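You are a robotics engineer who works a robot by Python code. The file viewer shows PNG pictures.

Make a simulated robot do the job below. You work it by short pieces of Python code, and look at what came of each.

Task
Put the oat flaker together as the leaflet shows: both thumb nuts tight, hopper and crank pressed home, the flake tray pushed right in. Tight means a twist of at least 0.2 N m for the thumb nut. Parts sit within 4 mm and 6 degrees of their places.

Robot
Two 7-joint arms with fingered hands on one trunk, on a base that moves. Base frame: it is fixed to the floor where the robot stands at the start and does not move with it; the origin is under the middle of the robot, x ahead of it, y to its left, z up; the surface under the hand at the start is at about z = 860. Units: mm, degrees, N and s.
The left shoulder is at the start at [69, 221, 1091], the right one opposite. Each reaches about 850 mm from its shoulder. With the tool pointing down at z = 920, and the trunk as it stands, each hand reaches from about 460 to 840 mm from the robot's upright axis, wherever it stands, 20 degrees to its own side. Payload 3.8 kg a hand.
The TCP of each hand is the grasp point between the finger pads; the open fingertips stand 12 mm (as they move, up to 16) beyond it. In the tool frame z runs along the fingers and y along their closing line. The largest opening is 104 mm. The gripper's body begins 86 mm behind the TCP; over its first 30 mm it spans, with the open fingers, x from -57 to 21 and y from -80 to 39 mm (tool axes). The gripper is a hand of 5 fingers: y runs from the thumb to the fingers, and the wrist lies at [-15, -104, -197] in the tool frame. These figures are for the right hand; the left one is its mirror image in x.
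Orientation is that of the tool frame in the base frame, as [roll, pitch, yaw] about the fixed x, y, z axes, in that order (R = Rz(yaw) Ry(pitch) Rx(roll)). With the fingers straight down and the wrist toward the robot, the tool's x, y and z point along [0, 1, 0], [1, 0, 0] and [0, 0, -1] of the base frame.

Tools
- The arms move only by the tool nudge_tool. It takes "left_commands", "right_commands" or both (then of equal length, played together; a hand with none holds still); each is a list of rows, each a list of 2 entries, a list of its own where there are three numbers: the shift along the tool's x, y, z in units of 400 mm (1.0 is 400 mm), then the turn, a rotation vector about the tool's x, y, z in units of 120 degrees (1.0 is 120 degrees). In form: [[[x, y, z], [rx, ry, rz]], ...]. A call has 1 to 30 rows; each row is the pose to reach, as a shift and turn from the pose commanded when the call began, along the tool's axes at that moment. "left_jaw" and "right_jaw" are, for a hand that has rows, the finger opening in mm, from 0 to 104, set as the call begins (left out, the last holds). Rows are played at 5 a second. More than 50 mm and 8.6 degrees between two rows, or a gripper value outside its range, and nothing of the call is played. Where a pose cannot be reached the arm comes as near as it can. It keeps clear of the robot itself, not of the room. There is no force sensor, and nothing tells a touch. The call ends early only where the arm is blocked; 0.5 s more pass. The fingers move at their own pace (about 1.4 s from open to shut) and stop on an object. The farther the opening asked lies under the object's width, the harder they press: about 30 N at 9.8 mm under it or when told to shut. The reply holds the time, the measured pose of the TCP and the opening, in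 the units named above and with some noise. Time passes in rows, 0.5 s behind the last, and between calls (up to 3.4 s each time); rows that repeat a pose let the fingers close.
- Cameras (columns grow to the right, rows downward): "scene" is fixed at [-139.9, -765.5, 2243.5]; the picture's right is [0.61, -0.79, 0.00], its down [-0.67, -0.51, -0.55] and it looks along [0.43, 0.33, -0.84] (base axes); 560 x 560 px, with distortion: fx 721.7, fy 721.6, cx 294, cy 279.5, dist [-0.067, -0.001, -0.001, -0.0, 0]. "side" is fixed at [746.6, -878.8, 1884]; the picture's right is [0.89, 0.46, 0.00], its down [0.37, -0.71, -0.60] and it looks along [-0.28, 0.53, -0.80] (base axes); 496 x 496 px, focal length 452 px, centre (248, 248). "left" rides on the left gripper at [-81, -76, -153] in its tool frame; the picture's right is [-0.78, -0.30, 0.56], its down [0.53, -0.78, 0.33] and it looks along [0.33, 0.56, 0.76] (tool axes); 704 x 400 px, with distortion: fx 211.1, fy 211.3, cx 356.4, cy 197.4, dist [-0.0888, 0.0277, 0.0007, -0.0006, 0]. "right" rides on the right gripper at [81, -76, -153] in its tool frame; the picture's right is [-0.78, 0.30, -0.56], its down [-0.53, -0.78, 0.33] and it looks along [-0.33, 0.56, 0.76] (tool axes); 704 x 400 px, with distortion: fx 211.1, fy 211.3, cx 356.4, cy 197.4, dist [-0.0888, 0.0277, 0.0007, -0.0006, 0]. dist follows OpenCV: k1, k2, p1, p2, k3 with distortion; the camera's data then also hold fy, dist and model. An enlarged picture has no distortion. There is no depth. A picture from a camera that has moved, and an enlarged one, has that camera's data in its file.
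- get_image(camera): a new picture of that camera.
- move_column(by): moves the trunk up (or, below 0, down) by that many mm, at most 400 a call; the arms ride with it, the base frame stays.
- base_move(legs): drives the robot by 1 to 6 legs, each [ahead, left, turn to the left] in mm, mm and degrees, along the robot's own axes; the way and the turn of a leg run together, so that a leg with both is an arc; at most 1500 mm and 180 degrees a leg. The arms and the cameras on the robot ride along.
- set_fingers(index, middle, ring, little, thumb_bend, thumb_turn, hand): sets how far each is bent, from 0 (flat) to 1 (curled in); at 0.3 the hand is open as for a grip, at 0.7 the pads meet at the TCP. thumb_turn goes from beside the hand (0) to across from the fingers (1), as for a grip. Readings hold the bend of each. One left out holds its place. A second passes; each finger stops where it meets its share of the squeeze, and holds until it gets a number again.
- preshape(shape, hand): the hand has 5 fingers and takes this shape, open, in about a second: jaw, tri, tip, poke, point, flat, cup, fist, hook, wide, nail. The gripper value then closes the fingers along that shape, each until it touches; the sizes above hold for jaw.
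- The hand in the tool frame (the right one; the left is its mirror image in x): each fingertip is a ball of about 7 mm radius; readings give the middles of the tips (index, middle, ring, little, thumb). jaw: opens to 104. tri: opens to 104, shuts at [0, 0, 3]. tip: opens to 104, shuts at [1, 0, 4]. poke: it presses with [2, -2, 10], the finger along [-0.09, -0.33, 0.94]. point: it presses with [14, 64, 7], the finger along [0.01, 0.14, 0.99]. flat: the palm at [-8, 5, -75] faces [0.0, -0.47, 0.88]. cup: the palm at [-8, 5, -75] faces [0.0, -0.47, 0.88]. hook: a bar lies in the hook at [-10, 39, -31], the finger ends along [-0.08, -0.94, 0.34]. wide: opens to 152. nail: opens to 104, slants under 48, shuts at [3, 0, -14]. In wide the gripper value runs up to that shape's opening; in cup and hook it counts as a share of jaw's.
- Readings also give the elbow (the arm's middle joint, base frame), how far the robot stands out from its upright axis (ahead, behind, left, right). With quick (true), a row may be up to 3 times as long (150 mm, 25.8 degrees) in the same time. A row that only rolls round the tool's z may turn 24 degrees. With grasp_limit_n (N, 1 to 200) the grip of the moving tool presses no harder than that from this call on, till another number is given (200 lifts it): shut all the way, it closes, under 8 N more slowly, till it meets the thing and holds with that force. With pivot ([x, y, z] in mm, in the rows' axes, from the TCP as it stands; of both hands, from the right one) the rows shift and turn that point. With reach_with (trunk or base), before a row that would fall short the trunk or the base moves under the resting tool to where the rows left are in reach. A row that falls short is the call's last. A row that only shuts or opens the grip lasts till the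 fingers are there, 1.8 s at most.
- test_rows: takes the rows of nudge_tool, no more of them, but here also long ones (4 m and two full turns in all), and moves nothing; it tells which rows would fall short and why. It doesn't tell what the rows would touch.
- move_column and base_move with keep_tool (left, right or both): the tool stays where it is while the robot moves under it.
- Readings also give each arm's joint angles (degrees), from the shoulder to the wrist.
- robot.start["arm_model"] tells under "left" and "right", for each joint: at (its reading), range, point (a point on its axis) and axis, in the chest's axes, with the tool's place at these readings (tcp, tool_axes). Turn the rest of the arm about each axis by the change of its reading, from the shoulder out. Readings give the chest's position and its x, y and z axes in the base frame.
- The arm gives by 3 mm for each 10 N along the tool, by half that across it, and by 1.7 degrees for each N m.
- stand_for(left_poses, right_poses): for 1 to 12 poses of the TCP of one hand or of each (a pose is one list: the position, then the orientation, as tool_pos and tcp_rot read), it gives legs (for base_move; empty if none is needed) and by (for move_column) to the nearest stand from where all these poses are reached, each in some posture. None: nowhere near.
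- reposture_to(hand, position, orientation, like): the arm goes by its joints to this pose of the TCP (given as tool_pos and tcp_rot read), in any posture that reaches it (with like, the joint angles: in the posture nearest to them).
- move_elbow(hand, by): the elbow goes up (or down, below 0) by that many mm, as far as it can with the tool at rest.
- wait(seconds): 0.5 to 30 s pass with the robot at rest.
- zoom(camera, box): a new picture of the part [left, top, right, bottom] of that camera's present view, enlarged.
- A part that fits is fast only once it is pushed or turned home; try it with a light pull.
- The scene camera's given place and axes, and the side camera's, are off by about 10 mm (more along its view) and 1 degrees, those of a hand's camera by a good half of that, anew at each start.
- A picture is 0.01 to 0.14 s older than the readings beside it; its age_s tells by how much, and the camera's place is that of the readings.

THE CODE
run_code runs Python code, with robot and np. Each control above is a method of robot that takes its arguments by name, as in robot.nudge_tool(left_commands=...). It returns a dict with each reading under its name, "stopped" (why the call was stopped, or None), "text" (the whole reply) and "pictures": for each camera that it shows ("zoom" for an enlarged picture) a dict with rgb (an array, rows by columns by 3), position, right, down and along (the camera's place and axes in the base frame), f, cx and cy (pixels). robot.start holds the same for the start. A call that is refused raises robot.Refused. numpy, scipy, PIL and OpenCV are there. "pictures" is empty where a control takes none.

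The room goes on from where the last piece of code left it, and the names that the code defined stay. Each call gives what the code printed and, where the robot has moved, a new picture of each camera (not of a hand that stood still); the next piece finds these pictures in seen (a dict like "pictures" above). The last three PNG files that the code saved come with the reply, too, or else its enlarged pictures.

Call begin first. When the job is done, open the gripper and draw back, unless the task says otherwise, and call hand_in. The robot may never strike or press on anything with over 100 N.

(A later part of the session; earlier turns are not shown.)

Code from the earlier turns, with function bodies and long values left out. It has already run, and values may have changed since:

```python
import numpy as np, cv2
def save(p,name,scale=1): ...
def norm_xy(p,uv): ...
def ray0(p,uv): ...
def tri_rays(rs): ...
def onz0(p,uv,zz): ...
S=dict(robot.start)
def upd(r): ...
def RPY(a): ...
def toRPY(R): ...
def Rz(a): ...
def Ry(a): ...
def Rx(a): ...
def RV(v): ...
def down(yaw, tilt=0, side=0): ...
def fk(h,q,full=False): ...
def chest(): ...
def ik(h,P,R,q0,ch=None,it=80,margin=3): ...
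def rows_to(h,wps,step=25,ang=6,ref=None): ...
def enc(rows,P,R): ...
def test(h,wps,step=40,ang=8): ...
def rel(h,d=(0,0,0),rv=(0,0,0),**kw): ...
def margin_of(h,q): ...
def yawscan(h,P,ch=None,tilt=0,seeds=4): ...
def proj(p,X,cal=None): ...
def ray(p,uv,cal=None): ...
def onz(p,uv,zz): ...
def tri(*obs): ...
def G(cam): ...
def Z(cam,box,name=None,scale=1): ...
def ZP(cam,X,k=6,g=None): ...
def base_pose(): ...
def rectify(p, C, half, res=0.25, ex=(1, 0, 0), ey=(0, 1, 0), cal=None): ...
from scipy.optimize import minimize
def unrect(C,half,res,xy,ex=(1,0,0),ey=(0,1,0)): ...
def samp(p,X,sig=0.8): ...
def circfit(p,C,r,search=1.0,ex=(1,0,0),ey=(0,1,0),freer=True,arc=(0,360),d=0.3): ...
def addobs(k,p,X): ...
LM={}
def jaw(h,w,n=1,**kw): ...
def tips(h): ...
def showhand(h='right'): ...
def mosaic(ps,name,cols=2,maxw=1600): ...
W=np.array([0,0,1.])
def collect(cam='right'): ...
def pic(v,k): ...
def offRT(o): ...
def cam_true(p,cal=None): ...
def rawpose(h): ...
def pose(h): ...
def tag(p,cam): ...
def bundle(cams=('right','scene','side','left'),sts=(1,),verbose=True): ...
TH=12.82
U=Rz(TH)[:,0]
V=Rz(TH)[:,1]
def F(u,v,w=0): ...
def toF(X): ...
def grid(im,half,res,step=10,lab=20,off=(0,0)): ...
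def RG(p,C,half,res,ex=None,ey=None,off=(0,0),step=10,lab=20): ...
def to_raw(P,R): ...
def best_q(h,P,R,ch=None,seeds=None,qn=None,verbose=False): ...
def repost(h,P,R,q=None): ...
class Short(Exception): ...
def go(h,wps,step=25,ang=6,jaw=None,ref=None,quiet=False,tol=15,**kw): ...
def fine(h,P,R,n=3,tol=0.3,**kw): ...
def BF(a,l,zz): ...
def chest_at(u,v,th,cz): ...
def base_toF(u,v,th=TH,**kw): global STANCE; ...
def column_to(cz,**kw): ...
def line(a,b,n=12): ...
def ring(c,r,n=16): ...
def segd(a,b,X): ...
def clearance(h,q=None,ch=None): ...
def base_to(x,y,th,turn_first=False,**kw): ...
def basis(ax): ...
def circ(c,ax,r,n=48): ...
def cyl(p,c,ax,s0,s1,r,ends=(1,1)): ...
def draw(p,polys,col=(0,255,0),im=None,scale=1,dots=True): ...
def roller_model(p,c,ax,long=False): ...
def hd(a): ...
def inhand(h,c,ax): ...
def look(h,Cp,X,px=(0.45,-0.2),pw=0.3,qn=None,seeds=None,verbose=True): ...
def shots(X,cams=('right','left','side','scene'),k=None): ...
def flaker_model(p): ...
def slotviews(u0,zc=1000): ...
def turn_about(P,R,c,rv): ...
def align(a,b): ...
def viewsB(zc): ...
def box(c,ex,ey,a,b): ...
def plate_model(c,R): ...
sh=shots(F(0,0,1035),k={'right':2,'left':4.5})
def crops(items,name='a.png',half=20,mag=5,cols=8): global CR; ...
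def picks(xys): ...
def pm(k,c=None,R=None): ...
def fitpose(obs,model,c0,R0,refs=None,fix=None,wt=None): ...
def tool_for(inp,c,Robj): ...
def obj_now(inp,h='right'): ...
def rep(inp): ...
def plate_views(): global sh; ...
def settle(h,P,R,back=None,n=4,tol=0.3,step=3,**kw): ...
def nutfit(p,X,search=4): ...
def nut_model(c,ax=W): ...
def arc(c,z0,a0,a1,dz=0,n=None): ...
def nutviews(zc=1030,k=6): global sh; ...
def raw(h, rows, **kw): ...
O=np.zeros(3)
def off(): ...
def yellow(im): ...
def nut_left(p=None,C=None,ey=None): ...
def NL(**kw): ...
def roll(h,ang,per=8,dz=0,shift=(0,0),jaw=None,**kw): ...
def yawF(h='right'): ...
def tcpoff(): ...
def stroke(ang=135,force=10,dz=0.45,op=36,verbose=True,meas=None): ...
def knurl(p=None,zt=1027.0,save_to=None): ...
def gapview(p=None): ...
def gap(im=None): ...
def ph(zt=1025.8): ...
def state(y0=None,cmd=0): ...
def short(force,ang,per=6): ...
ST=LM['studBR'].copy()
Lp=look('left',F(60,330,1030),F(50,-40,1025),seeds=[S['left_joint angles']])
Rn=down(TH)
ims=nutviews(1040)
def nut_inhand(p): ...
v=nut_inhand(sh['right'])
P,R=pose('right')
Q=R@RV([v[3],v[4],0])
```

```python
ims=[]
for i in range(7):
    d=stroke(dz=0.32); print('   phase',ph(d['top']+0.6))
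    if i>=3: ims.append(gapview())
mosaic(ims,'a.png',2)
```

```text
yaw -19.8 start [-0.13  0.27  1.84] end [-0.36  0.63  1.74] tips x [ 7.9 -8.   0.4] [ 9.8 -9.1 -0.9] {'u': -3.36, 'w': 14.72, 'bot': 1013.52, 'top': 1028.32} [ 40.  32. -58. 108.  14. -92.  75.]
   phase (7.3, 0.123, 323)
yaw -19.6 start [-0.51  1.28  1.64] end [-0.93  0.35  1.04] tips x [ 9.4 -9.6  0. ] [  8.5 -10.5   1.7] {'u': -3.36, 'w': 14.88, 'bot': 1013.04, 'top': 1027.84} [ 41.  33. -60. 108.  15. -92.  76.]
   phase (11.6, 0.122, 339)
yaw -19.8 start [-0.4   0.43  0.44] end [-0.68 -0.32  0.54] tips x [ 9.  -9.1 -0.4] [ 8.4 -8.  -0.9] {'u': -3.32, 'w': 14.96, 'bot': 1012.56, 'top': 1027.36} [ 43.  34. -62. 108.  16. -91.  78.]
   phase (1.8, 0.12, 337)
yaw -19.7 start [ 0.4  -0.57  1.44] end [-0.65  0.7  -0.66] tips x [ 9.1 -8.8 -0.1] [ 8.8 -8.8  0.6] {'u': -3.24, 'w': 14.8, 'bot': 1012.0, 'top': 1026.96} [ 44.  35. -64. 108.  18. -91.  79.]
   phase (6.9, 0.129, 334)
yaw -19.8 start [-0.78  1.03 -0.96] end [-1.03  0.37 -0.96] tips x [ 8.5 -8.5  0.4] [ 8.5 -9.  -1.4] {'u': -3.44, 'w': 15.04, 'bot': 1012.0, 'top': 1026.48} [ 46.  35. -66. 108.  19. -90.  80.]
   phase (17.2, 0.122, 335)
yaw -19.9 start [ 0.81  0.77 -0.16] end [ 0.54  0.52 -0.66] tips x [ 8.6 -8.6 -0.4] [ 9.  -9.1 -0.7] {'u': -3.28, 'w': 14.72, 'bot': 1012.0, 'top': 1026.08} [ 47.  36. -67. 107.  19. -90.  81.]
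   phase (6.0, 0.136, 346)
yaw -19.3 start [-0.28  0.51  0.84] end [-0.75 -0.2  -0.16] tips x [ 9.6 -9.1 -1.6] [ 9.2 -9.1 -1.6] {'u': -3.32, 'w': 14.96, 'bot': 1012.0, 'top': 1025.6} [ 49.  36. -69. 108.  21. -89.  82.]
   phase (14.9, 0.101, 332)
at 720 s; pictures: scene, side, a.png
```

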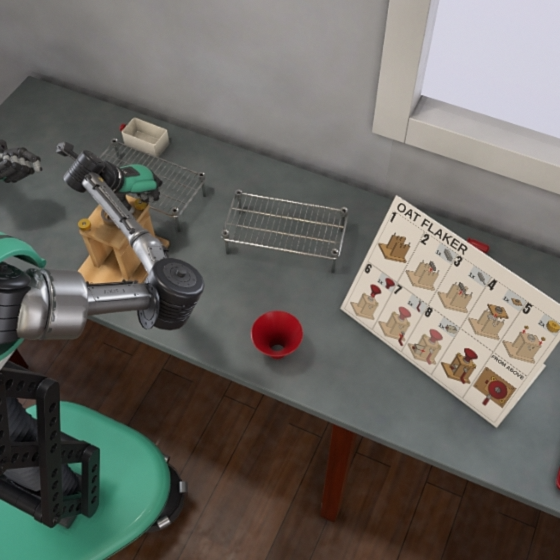

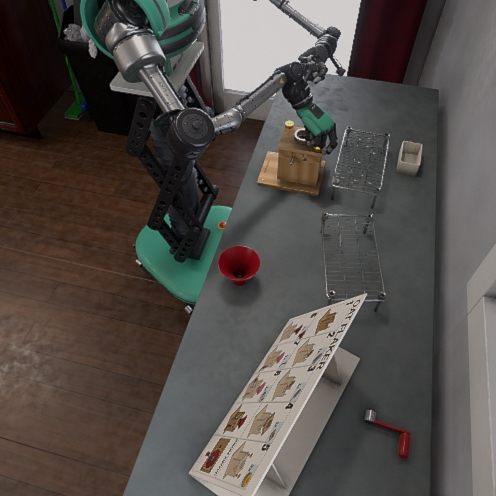

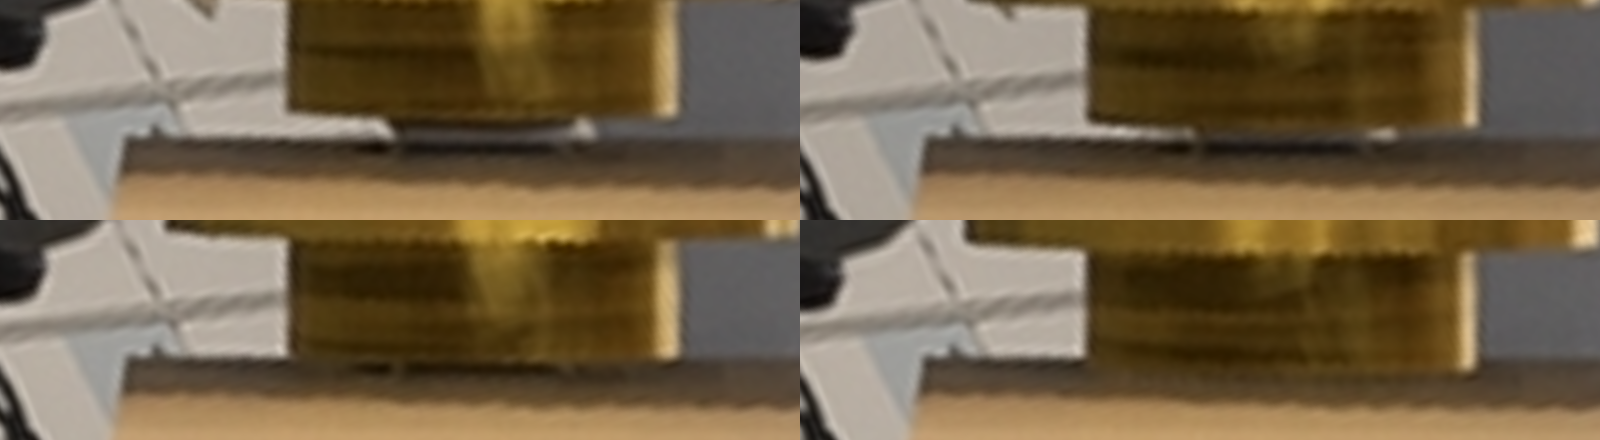

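```python
def short2(force,ang=30):
    y0=yawF(); jaw('right',0,grasp_limit_n=force); upd(robot.wait(seconds=0.5)); lg=[]; st=[]
    for i in range(int(ang/10)):
        roll('right',10,per=3.4); lg.append(round(float(yawF()-y0+10*(i+1)),1)); P,R=pose('right'); st.append(round(float((R.T@(ST-P))[0]),1))
    t=tips('right')[[0,1,4],0]
    jaw('right',37,n=2); roll('right',-ang,per=9); p1=ph()
    global PH
    print('F',force,'lag',lg,'stud x',st,'tips x',t,'phase',p1,'turned mod20 %.1f'%((PH-p1[0])%20)); PH=p1[0]
roll('right',-70,per=9,jaw=37); PH=ph()[0]; print(yawF(),state(),PH)
for f in [3,3,3,3,6,6]: short2(f)
save(gapview(),'a.png')
```

```text
50.16173916880789 stud in tool [-0.5  0.9]  tips rel [  9.6  24.5  -7.2  24.2   0.6 -28.4]  z 1027.3 14.5
F 3 lag [0.3, 0.2, 0.3] stud x [-0.6, -0.1, -0.1] tips x [ 8.6 -8.9 -1.2] phase (9.1, 0.121, 303) turned mod20 5.4
F 3 lag [0.0, 0.0, -0.1] stud x [-0.4, -0.1, -0.2] tips x [ 8.1 -8.4 -0.5] phase (2.8, 0.12, 304) turned mod20 6.3
F 3 lag [0.0, 0.1, 0.1] stud x [-0.5, -0.5, -0.5] tips x [ 8.1 -8.4 -0.8] phase (16.4, 0.135, 287) turned mod20 6.4
F 3 lag [-0.1, 0.0, 0.0] stud x [-1.0, -0.8, -0.7] tips x [ 8.6 -8.2 -0.3] phase (13.5, 0.136, 297) turned mod20 2.9
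F 6 lag [0.0, 0.1, 0.0] stud x [-2.1, -2.1, -1.1] tips x [ 8.8 -8.8  0.5] phase (11.6, 0.103, 286) turned mod20 1.9
F 6 lag [0.2, -0.0, 0.3] stud x [-1.4, -1.1, -0.6] tips x [ 8.3 -9.2 -1.3] phase (0.1, 0.117, 301) turned mod20 11.5
at 772 s; pictures: scene, right, side, a.png
```

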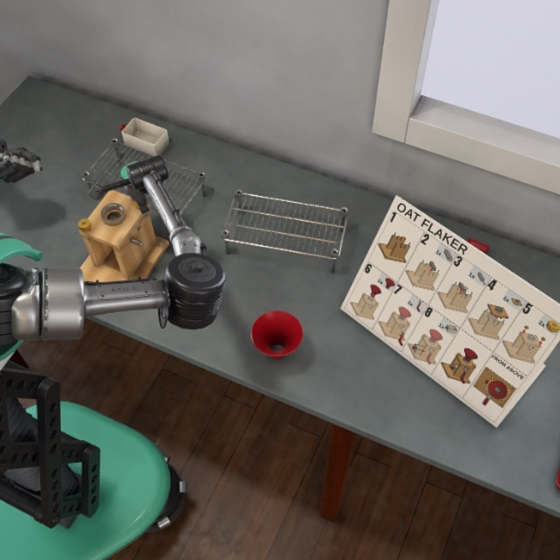

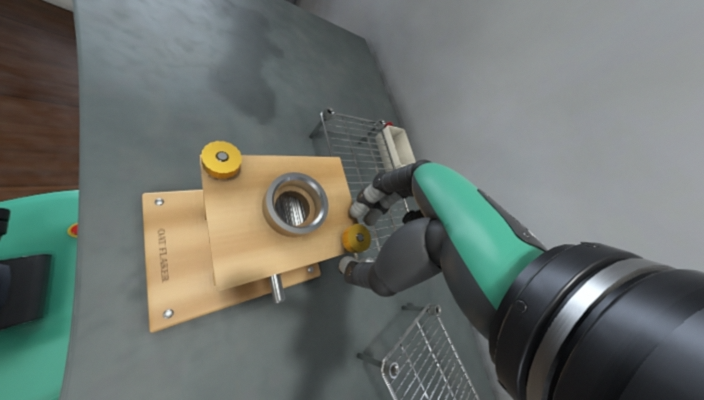

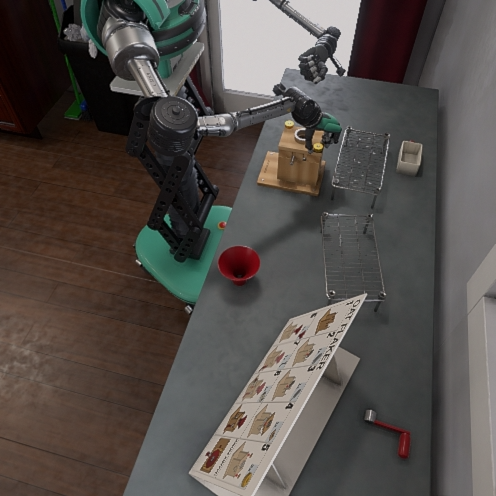

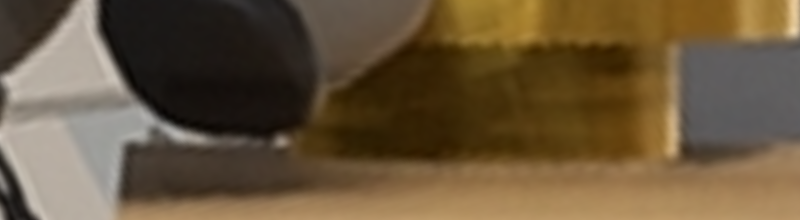

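```python
for f in [6,6,9,9,12,12]: short2(f,40)
save(gapview(),'a.png')
```

```text
F 6 lag [0.1, 0.1, 0.3, 0.2] stud x [-1.0, -1.4, -1.3, 0.6] tips x [ 9.6 -7.4 -0.2] phase (3.8, 0.118, 300) turned mod20 16.3
F 6 lag [-0.1, 0.2, 0.0, 0.0] stud x [-0.5, -2.0, -2.2, -2.1] tips x [ 8.9 -9.3 -0.6] phase (19.4, 0.102, 294) turned mod20 4.4
F 9 lag [-0.1, -0.2, 0.1, 0.1] stud x [-1.0, -1.6, -1.3, -1.3] tips x [ 9.2 -8.6 -2.1] phase (16.7, 0.122, 299) turned mod20 2.7
F 9 lag [0.2, 0.1, 0.3, 0.2] stud x [-2.4, -2.2, -2.4, -0.9] tips x [ 9.6 -9.3 -1.8] phase (16.8, 0.097, 290) turned mod20 19.9
F 12 lag [-0.2, -0.1, 0.3, 0.1] stud x [-0.6, -2.5, -2.9, -3.3] tips x [ 8.4 -8.2  0.4] phase (8.3, 0.123, 308) turned mod20 8.5
F 12 lag [0.0, 0.3, 0.2, 0.1] stud x [-0.7, -0.7, -1.0, -1.7] tips x [ 7.4 -8.5  1.4] phase (6.4, 0.124, 298) turned mod20 1.9
at 830 s; pictures: scene, side, a.png
```

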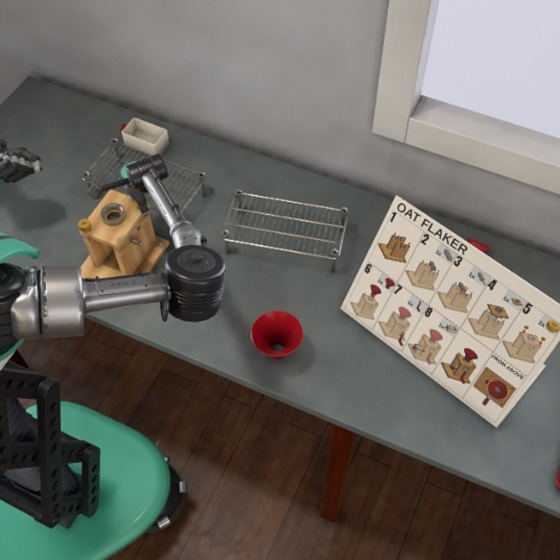

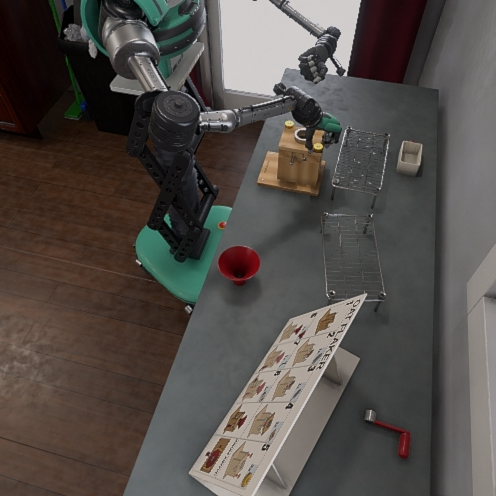

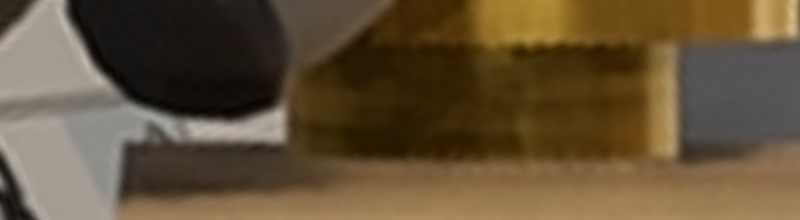

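```python
for f in [16,16,20,20,24,24]: short2(f,40)
save(gapview(),'a.png')
```

```text
F 16 lag [-0.3, 0.1, 0.2, 0.1] stud x [-0.3, -0.1, -0.7, 1.5] tips x [ 10.1 -10.2  -2.4] phase (13.4, 0.119, 292) turned mod20 13.0
F 16 lag [-0.3, 0.2, 0.3, -0.0] stud x [-1.3, -2.7, -2.7, 2.6] tips x [ 9.8 -8.8 -1.8] phase (10.1, 0.129, 301) turned mod20 3.3
F 20 lag [-0.1, 0.0, 0.5, 0.2] stud x [-2.2, -2.6, -2.4, -3.7] tips x [ 8.2 -9.1 13.4] phase (19.1, 0.092, 298) turned mod20 11.0
F 20 lag [-0.2, 0.1, 0.3, 0.5] stud x [-2.8, -3.6, -4.2, -3.5] tips x [ 9.9 -9.2 -2.4] phase (18.8, 0.112, 295) turned mod20 0.3
F 24 lag [0.0, 0.2, 0.7, 0.9] stud x [-1.4, -3.0, -2.6, -2.9] tips x [ 9.6 -9.1 -4.2] phase (17.4, 0.104, 300) turned mod20 1.4
F 24 lag [0.2, 0.1, 0.6, 0.9] stud x [-2.6, -3.4, -2.8, -3.5] tips x [  8.5 -10.1  -4.4] phase (18.2, 0.104, 298) turned mod20 19.2
at 887 s; pictures: scene, side, a.png
```

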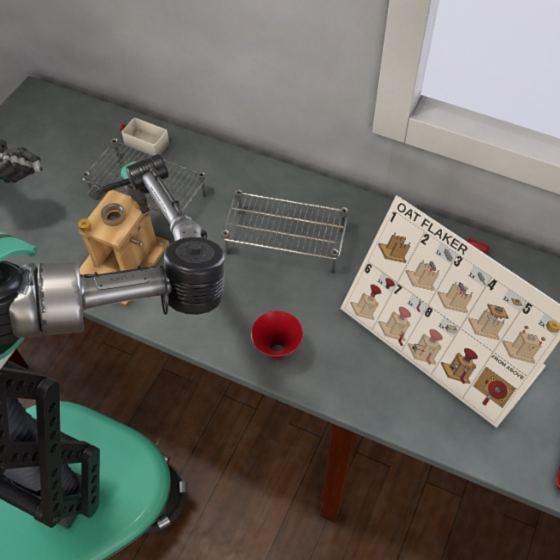

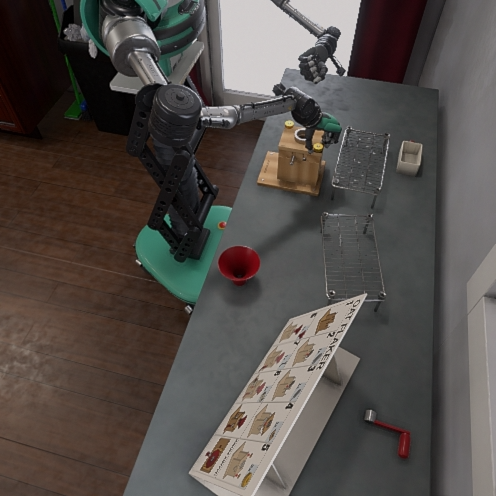

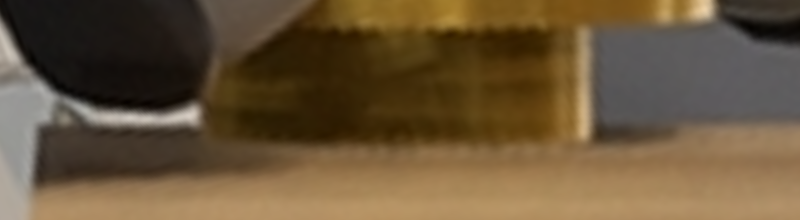

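```python
print(state(),ph()); 
rel('right',W*45,step=7)
go('left',(Lp[0]+V*60+W*60,Lp[1]))
base_toF(-525,150,TH)
ST=LM['studFL'].copy()
q=best_q('right',ST+W*60,down(TH+50),verbose=True,seeds=[[40,40,-45,100,60,-70,0]])
repost('right',ST+W*110,down(TH+50),q[1])
go('right',(ST+W*25,down(TH+50)),step=10,jaw=37)
p=ZP('right',ST,6); c,r,s=circfit(p,np.r_[ST[:2],1025.8],12.7,4,freer=False,d=0.5); print('seen',toF(c)-toF(ST))
save(draw(p,nut_model(c)),'a.png')
```

```text
stud in tool [-0.1  0.7]  tips rel [  7.9  24.1  -8.6  24.5  -1.6 -26.5]  z 1026.6 (18.1, 0.102, 300)
right at [ 456.87   96.03 1071.66] err [-0.5  0.5  0.1] [ 0.04 -0.13 -0.2 ] open 38.3 q [ 76.  53. -90. 105.  76. -44.   4.]
left at [ 356.99  349.14 1179.66] err [0.42 0.51 0.89] [ 0.08 -0.05 -0.07] open 0.0 q [ 36.  59. -52.  85. -20.  81. -50.]
base [-141.6  155.3   12.9] [540.0, 338.0, 532.0, 505.0] R [345.0, 154.4, 1070.1] L [245.2, 407.8, 1181.1]
  cost 0.9 [ 37.  42. -40. 107.  61. -70.  -7.] err 0.0 elbow [ 107. -199. 1205.]
right at [ 342.38  151.87 1138.36] [42.2, 41.6, -38.2, 109.1, 63.7, -76.2, -4.5] elbow [121.4, -196.8, 1223.1]
right at [ 343.18  153.16 1051.16] err [ 1.01  1.1  -0.97] [0.05 0.09 0.06] open 38.3 q [ 34.  41. -42. 105.  59. -66.  -9.]
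seen [ 1.2   0.17 -1.34]
at 897 s; pictures: scene, right, left, side, a.png
```

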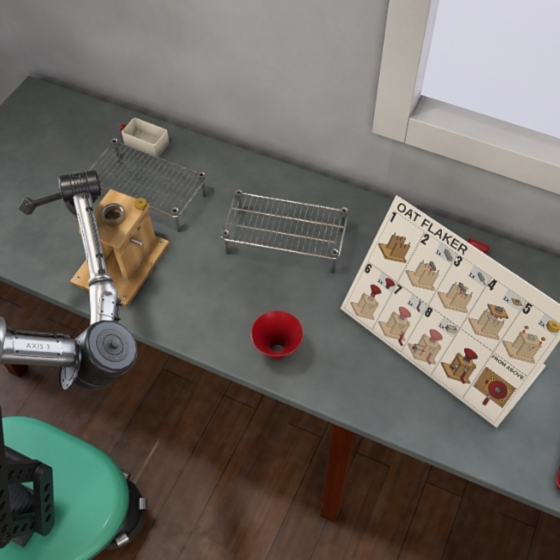

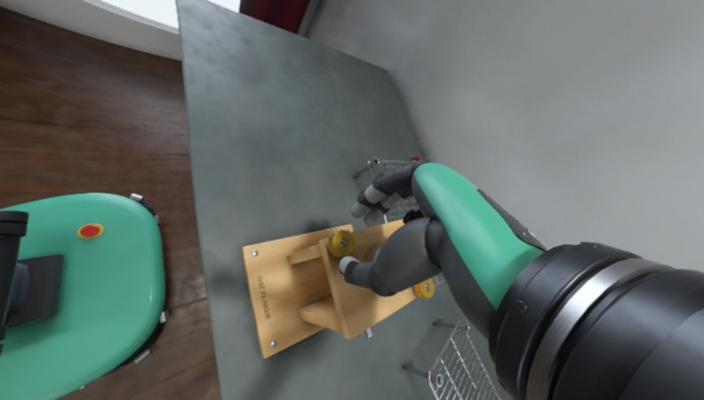

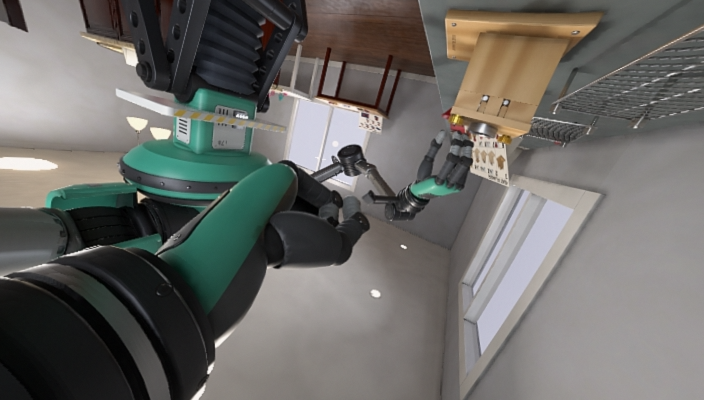

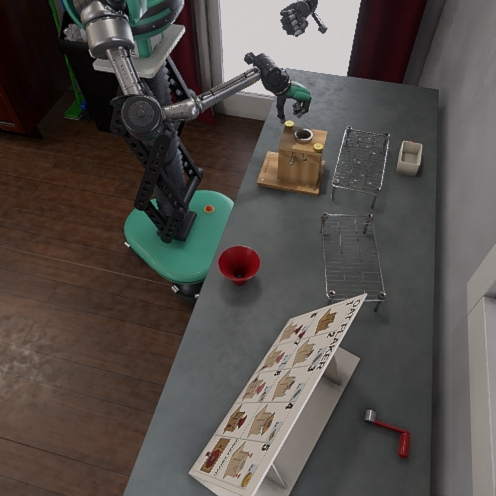

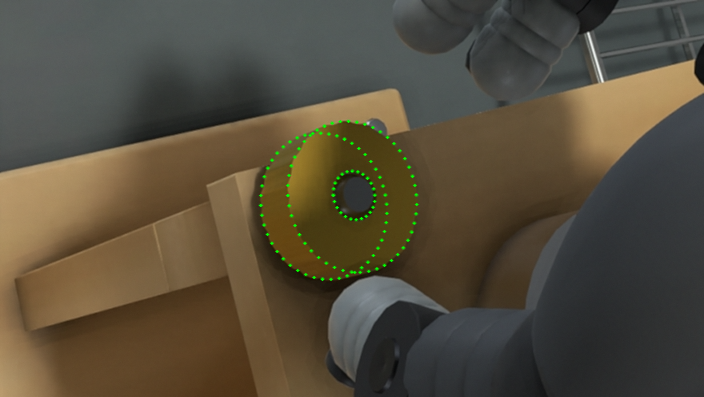

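```python
ST=np.r_[c[:2],ST[2]]
Rn=down(TH+50); go('right',(np.r_[ST[:2],1026.8]+Rn[:,0]*0.7,Rn),step=4)
def seen_tool():
    p=ZP('right',ST,6); c,r,s=circfit(p,np.r_[ST[:2],1025.8],12.7,4,freer=False,d=0.5); P,R=pose('right'); return R.T@(c-P)
e=seen_tool(); print('nut in tool',e)
raw('right',[(Rn[:,0]*(e[0]+0.7)+Rn[:,1]*e[1],O)]); print('nut in tool',seen_tool())
PH=ph()[0]; print(PH,state())
for f in [20,24,24]: short2(f,40)
save(gapview(),'a.png')
```

```text
right at [ 340.28  151.77 1027.36] err [-2.4  -1.05  0.56] [0.05 0.09 0.06] open 38.3 q [ 32.  41. -42. 103.  57. -63. -10.]
nut in tool [-1.16  0.28  1.56]
nut in tool [0.51 0.64 0.66]
18.5 stud in tool [-0.2  0.4]  tips rel [  8.   24.4  -8.5  24.8  -1.5 -26.2]  z 1026.5
F 20 lag [0.0, 0.2, 0.1, 0.4] stud x [-0.9, -1.3, 2.5, 3.0] tips x [ 8.9 -6.6 -2.5] phase (14.0, 0.138, 302) turned mod20 4.5
F 24 lag [-0.0, 0.2, 0.4, 0.8] stud x [0.5, -1.9, -2.1, -0.4] tips x [ 11.6 -10.7  -2.8] phase (5.9, 0.092, 314) turned mod20 8.1
F 24 lag [0.4, 0.0, 0.3, 0.5] stud x [-1.2, -0.6, -1.9, 2.0] tips x [ 8.2 -7.  -1.4] phase (6.2, 0.096, 279) turned mod20 19.7
at 929 s; pictures: scene, right, side, a.png
```

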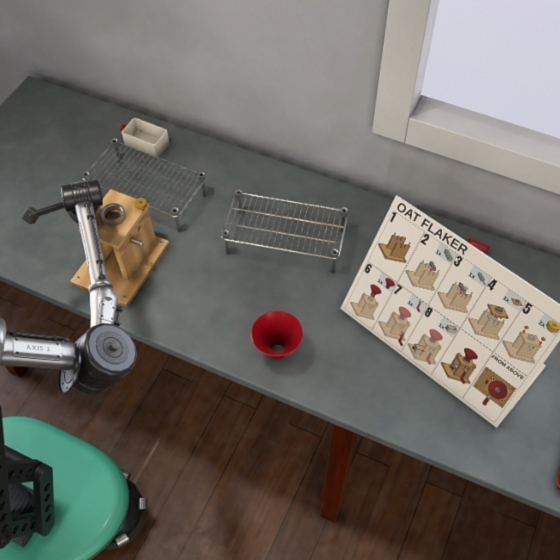

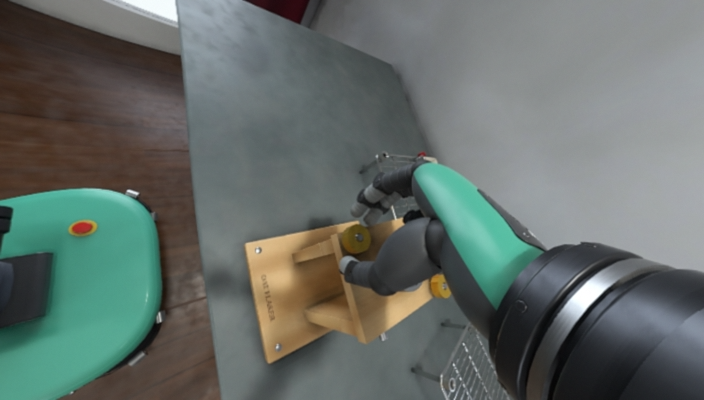

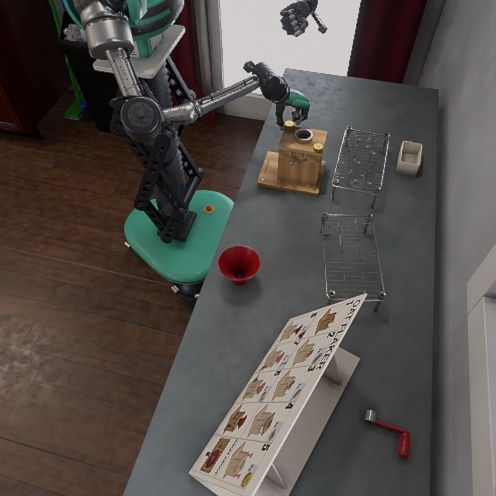

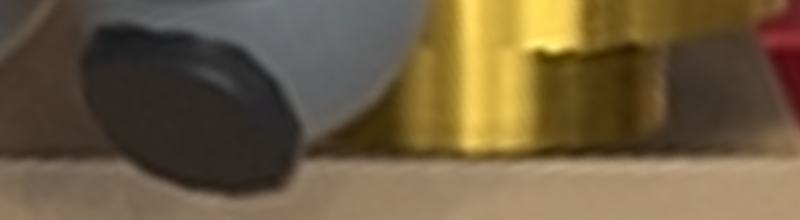

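```python
print(pose('right'), S.keys())
```

```text
(array([ 340.88,  151.87, 1026.46]), array([[-0.89,  0.46,  0.01],
       [ 0.46,  0.89, -0.  ],
       [-0.01,  0.  , -1.  ]])) dict_keys(['stopped', 'text', 'time_s', 'left_tool_pos', 'left_tcp_rot', 'left_opening', 'left_shape', 'left_bend', 'left_fingertips', 'left_joint angles', 'left_elbow', 'right_tool_pos', 'right_tcp_rot', 'right_opening', 'right_shape', 'right_bend', 'right_fingertips', 'right_joint angles', 'right_elbow', 'trunk travel left (down, up)', 'robot x, y, heading', 'stands out', 'chest position', 'chest axes', 'pictures', 'arm_model', "right joints allow a turn about the tool's z of", 'left hand out of reach, approached as far as the arm can', "left joints allow a turn about the tool's z of"])
at 929 s; pictures: none, as the robot has not moved
```

```python
rel('right',W*70,step=7)
g=G('scene'); 
a=ZP('scene',np.array([646,-575,990.]),3,g); b=ZP('scene',np.array([419.5,-312,905.]),6,g); c=ZP('side',np.array([419.5,-312,905.]),6); d=ZP('side',np.array([880,-520,870.]),6)
```

```text
right at [ 341.88  152.37 1096.36] err [ 1.   0.5 -0.1] [-0.13 -0.04 -0.  ] open 38.7 q [ 39.  42. -41. 108.  61. -71.  -6.]
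at 931 s; pictures: scene, right, side, 1502_zoom.png, 1504_zoom.png, 1506_zoom.png
```

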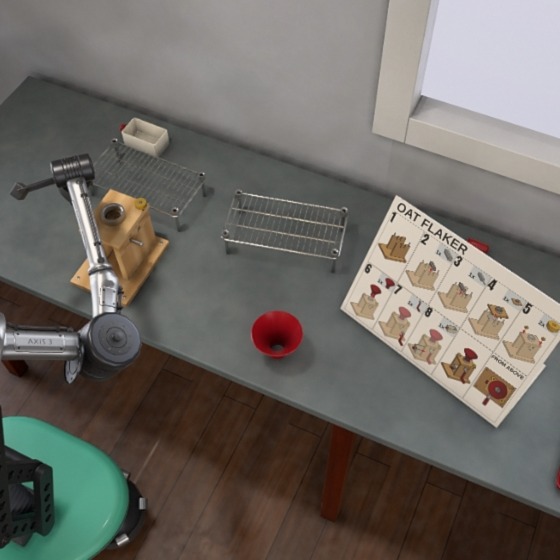

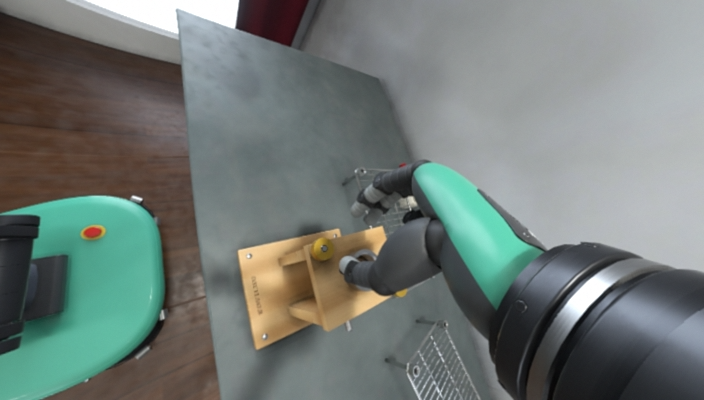

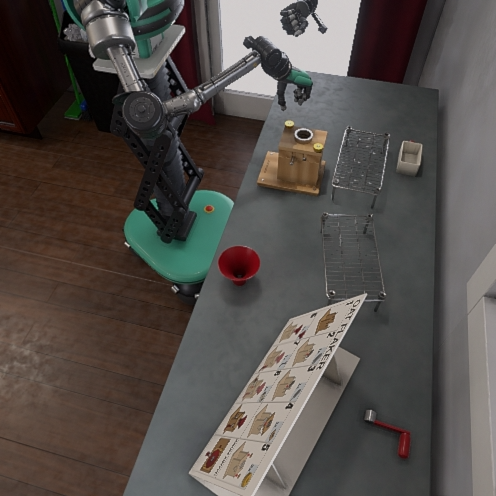

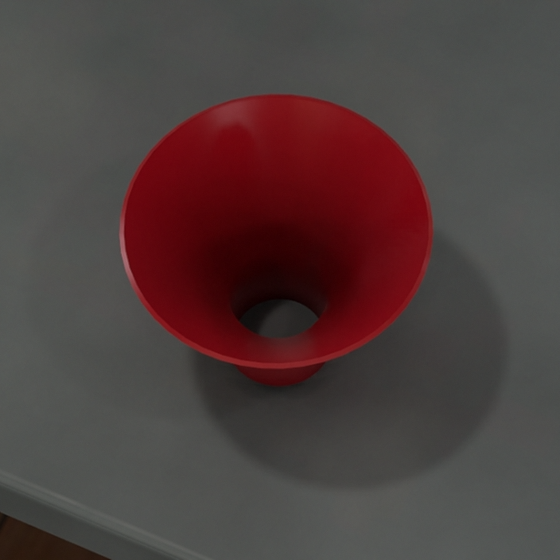

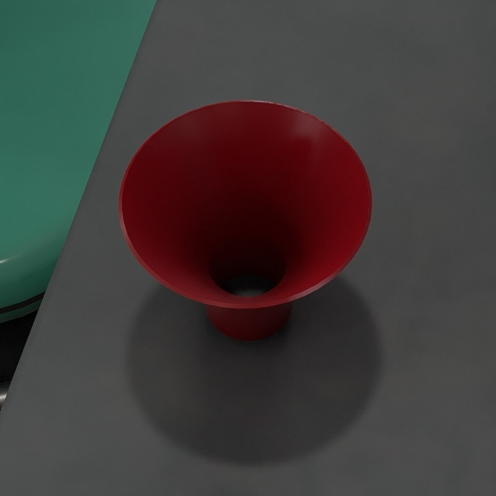

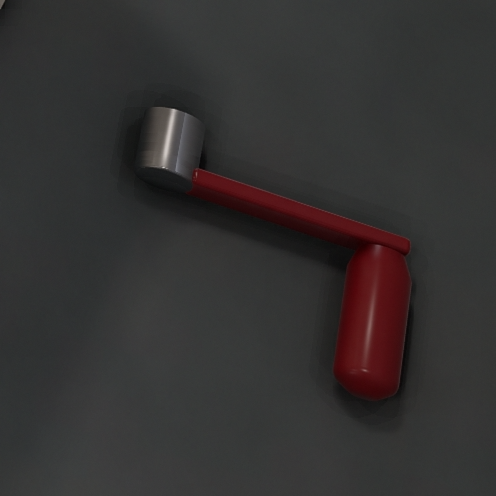

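```python
z1=Z('scene',[340,260,433,353]); z2=Z('scene',[395,305,488,398]); z3=Z('scene',[435,335,528,428])
z4=ZP('side',F(0,0,1000),6)
mosaic([z1,z2,z3,z4],'a.png',2)
hb,hc=b,c
for z in (938,940,942,944,946):
    r1=circfit(hb,[419.5,-312,z],54,search=4,d=0.6); r2=circfit(hc,[419.5,-312,z],54,search=4,d=0.6)
    print(z,r1,r2)
```

```text
938 (array([ 420.32, -310.91,  938.  ]), np.float64(54.16931684020009), np.float64(7.832305113265306)) (array([ 418.09, -310.81,  938.  ]), np.float64(54.06642245890979), np.float64(7.17147351875653))
940 (array([ 419.45, -311.61,  940.  ]), np.float64(54.08608764320389), np.float64(7.8359013417806285)) (array([ 418.8 , -312.01,  940.  ]), np.float64(53.95375283247697), np.float64(7.176467143426925))
942 (array([ 418.59, -312.31,  942.  ]), np.float64(54.001626742136544), np.float64(7.8395181015004205)) (array([ 419.5 , -313.22,  942.  ]), np.float64(53.83798070031817), np.float64(7.181537213061571))
944 (array([ 417.72, -313.01,  944.  ]), np.float64(53.92172131712287), np.float64(7.843073738734186)) (array([ 420.2 , -314.43,  944.  ]), np.float64(53.723317069530715), np.float64(7.1866397354822755))
946 (array([ 416.86, -313.71,  946.  ]), np.float64(53.838122800405095), np.float64(7.846730570001855)) (array([ 420.9 , -315.65,  946.  ]), np.float64(53.61057792059607), np.float64(7.191710647922942))
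at 931 s; pictures: a.png
```

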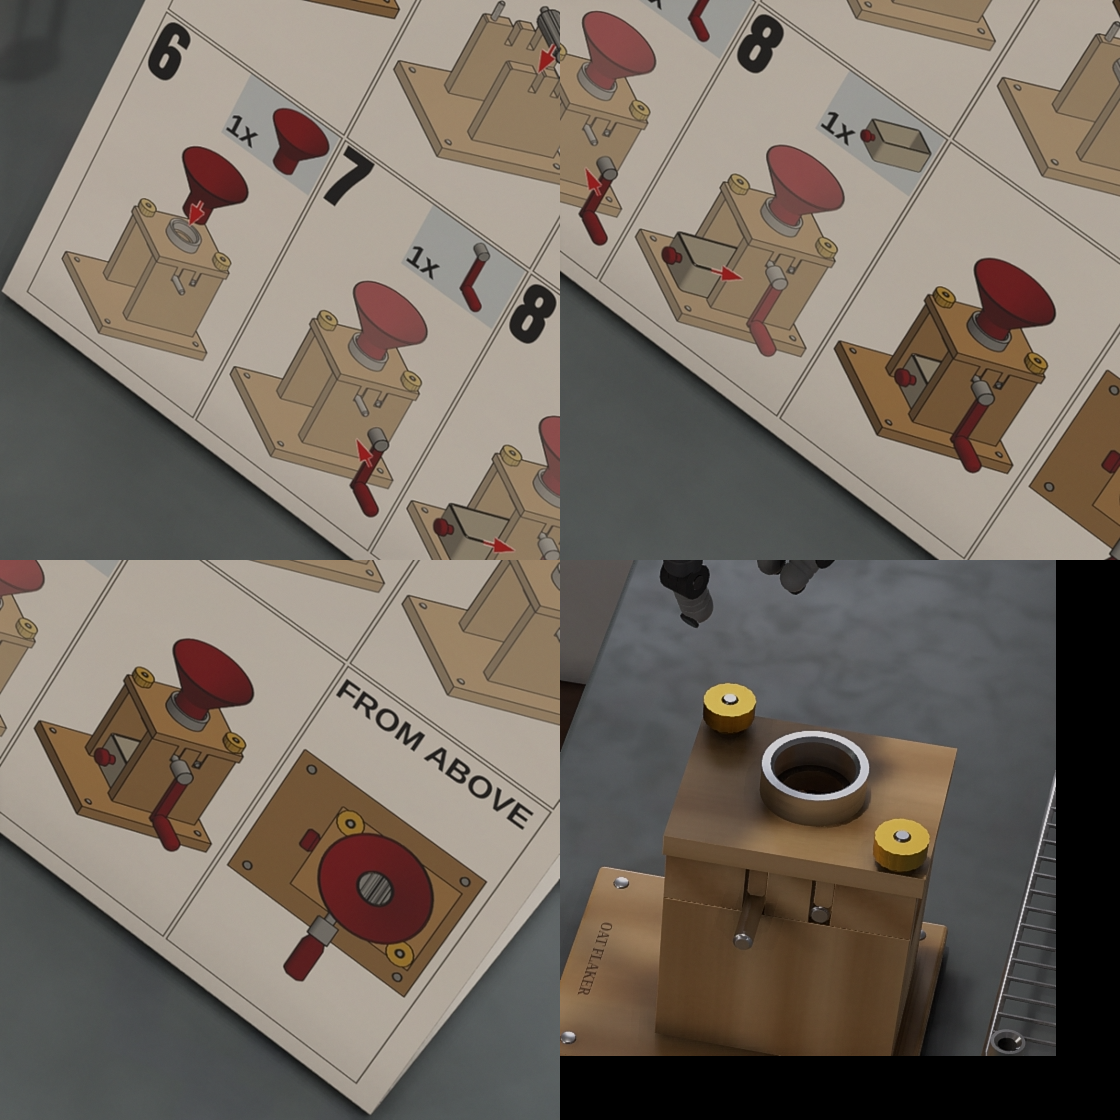

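```python
HC=np.array([419.2,-312.1,0.])
def hopper_model(c,ax=W,L=81.0,rn=19.3,hn=28):
    # c = centre of the neck's end
    c=np.array(c,float); ax=np.array(ax,float)
    return [circ(c,ax,rn),circ(c+ax*hn,ax,rn),circ(c+ax*L,ax,54)]
for p in (hb,hc):
    print(circfit(p,HC+W*860,19.3,search=1.5,d=0.5,arc=(0,360)))
ia=draw(hb,hopper_model(HC+W*859.5),scale=1.5); ib=draw(hc,hopper_model(HC+W*859.5),scale=1.5)
zs=ZP('scene',F(0,0,1020),6); zr=ZP('right',F(0,0,1020),6)
ic=RG(z4,F(0,0,1027),32,0.09,step=5,lab=10); id_=RG(zs,F(0,0,1027),32,0.09,step=5,lab=10)
mosaic([ia,ib,ic,id_],'a.png',2)
print(circfit(z4,F(0,0,1027),26.5),circfit(z4,F(0,0,1027),21.5),circfit(zs,F(0,0,1027),26.5),circfit(zs,F(0,0,1027),21.5))
```

```text
(array([ 418.69, -312.55,  860.  ]), np.float64(18.78998132225233), np.float64(3.288642363941631))
(array([ 419.02, -312.58,  860.  ]), np.float64(19.134321933269653), np.float64(2.905361595215028))
mosaic scale 0.9523809523809523
(array([ 400.75,  124.19, 1027.  ]), np.float64(26.112369090783353), np.float64(9.43158870553568)) (array([ 400.72,  124.22, 1027.  ]), np.float64(21.73734955070638), np.float64(10.171063390951746)) (array([ 400.48,  124.53, 1027.  ]), np.float64(25.98742034287151), np.float64(4.4761993304958425)) (array([ 400.66,  124.6 , 1027.  ]), np.float64(21.91722478150007), np.float64(4.856716322597688))
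at 931 s; pictures: a.png
```

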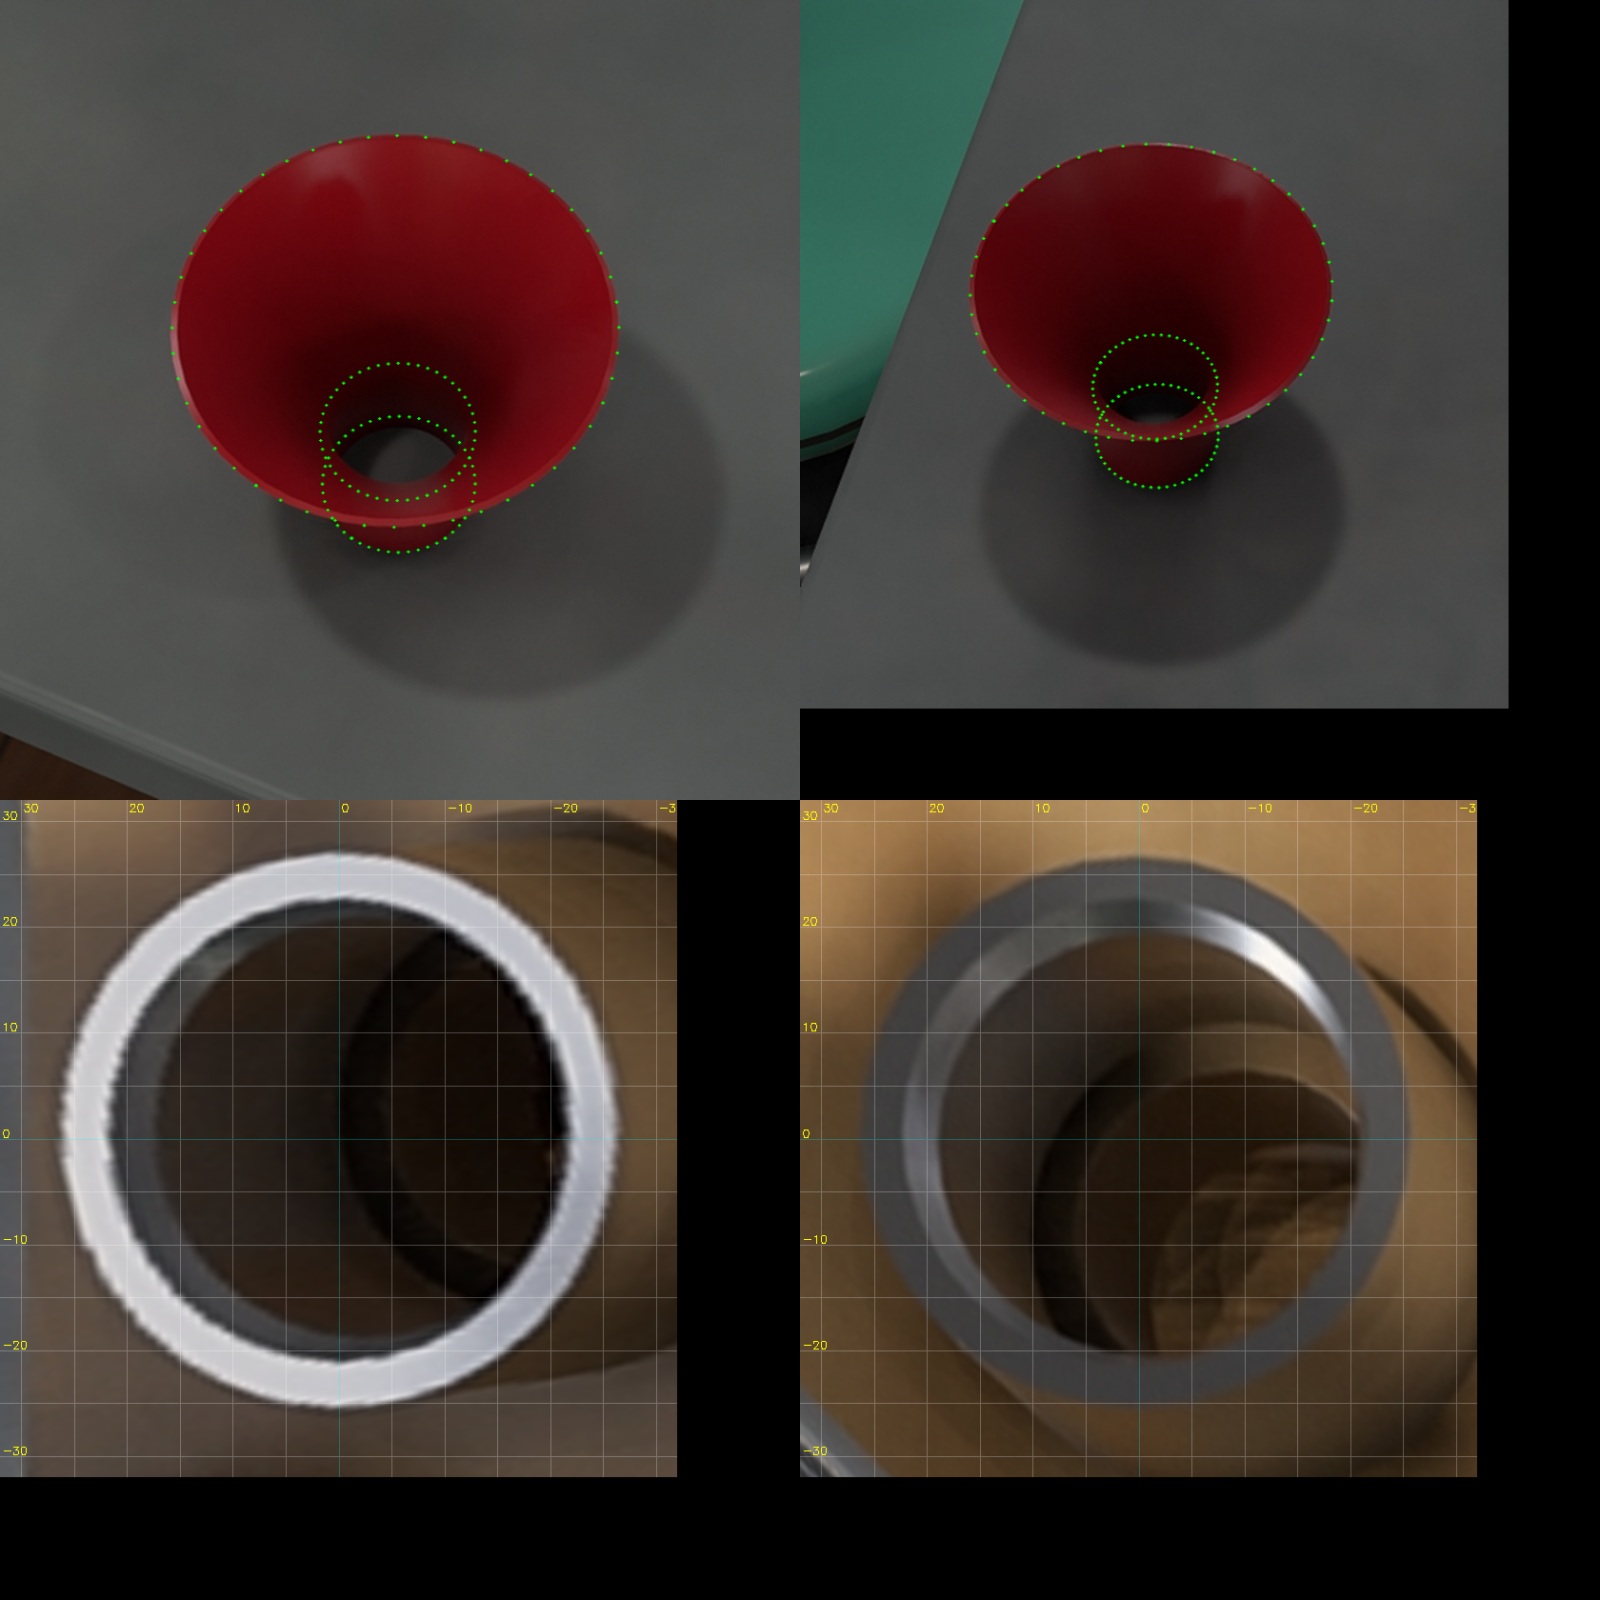

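```python
COL=np.array([400.7,124.3,0.])
for yaw in (-30,-10,10,30):
    for X in (HC+W*935,COL+W*1120):
        c_,q,e,el=best_q('right',X,down(TH+yaw),seeds=[S['right_joint angles']])
        print(yaw,np.round(toF(X)),'cost %.1f'%c_,np.round(q),'err %.1f'%e,np.round(toF(el)),clearance('right',q))
go('right',(F(-60,-60,1130),down(TH+20)))
upd(robot.preshape(shape='wide',hand='right')); showhand()
for w in (135,120,108,100):
    jaw('right',w,3,grasp_limit_n=10); showhand()
```

```text
-30 [ -78. -430.  935.] cost 0.2 [ -1.  59.  -6.  77.  42. -44.  31.] err 0.0 [-487. -320. 1220.] {'hopper': (88, 'flange')}
-30 [   1.    0. 1120.] cost 2.3 [ 67.  39. -73. 103.  36. -96.  87.] err 0.0 [-284. -233. 1288.] {}
-10 [ -78. -430.  935.] cost 0.3 [  0.  59.  -5.  70.  67. -40.  -7.] err 0.0 [-484. -322. 1223.] {'hopper': (88, 'flange')}
-10 [   1.    0. 1120.] cost 1.3 [ 46.  36. -46. 107.  27. -91.  55.] err 0.0 [-321. -226. 1215.] {}
10 [ -78. -430.  935.] cost 0.5 [  8.  56.  -3.  59.  84. -49. -46.] err 0.0 [-461. -313. 1214.] {'hopper': (89, 'flange')}
10 [   1.    0. 1120.] cost 1.0 [ 42.  38. -40. 107.  37. -81.  33.] err 0.0 [-336. -237. 1208.] {}
30 [ -78. -430.  935.] cost 1.0 [ 24.  51.  -4.  41.  85. -66. -76.] err 0.0 [-411. -298. 1216.] {'hopper': (89, 'flange')}
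30 [   1.    0. 1120.] cost 0.9 [ 42.  41. -38. 103.  52. -74.  10.] err 0.0 [-340. -248. 1216.] {}
right at [ 355.67   51.54 1129.56] err [ 0.91 -0.72 -0.44] [ 0.36 -0.01  0.06] open 38.7 q [ 31.  58. -31. 120.  54. -72.  24.]
wide 149.7 [0.16, 0.17, 0.18, 0.13, 0.0, 1.0] [[5.9, 80.7, -13.2], [-10.3, 81.2, -12.4], [-28.3, 76.1, -12.7], [-47.3, 69.6, -29.6], [-0.1, -83.2, -13.7]]
wide 134.7 [0.22, 0.22, 0.2, 0.1, 0.0, 1.0] [[6.5, 73.1, -6.1], [-11.1, 73.5, -4.7], [-27.2, 75.0, -10.2], [-43.8, 71.8, -31.2], [-0.1, -72.4, -5.9]]
wide 118.0 [0.26, 0.26, 0.25, 0.21, 0.06, 0.98] [[5.7, 66.8, -1.5], [-11.3, 67.3, 0.0], [-28.4, 67.6, -3.9], [-43.1, 64.6, -24.5], [0.0, -67.5, -3.0]]
wide 107.5 [0.29, 0.29, 0.29, 0.28, 0.35, 0.97] [[5.6, 61.5, 2.2], [-11.3, 61.4, 2.6], [-27.5, 62.2, -1.4], [-43.8, 58.7, -19.9], [-0.8, -61.6, 0.6]]
wide 102.6 [0.31, 0.31, 0.32, 0.32, 0.33, 0.97] [[6.5, 57.3, 3.1], [-10.3, 56.8, 4.0], [-26.6, 57.4, 0.0], [-42.6, 56.5, -18.4], [-0.2, -57.9, 2.4]]
at 940 s; pictures: scene, right, side
```

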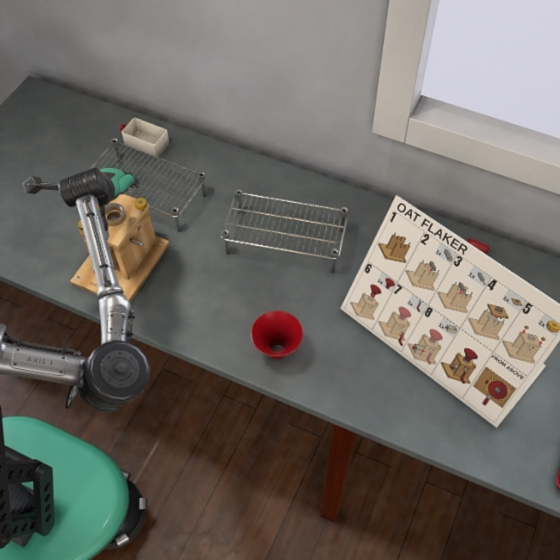

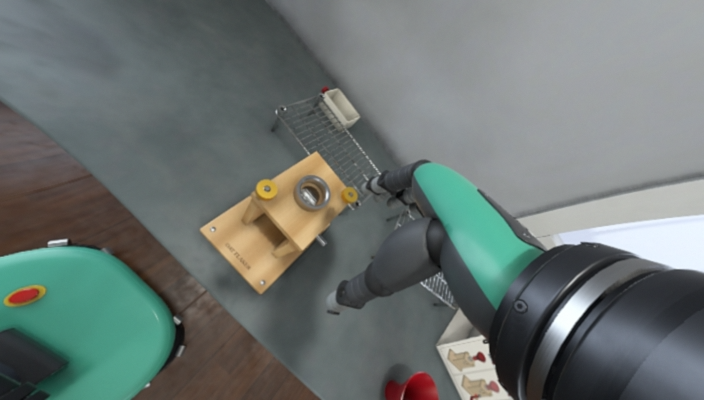

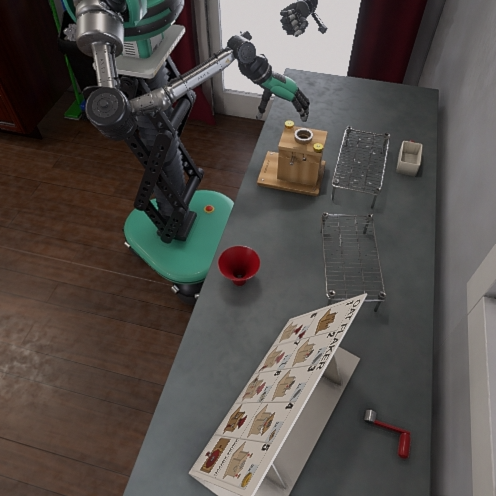

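```python
jaw('right',120,3); jaw('right',108,3); showhand()
P,R=pose('right')
zl=ZP('left',P+W*35,3)
print(zl is None)
im=RG(zl,P+W*35,100,0.2,ex=W,ey=-R[:,1],step=10,lab=20)
zs=ZP('side',P+W*40,5)
mosaic([im,zs],'a.png',2)
```

```text
wide 104.6 [0.29, 0.29, 0.29, 0.28, 0.26, 0.97] [[6.1, 60.6, 2.4], [-10.7, 61.0, 3.1], [-27.0, 61.4, -0.5], [-43.1, 58.8, -20.3], [-0.4, -62.2, 1.1]]
False
mosaic scale 0.8
at 942 s; pictures: scene, side, a.png
```

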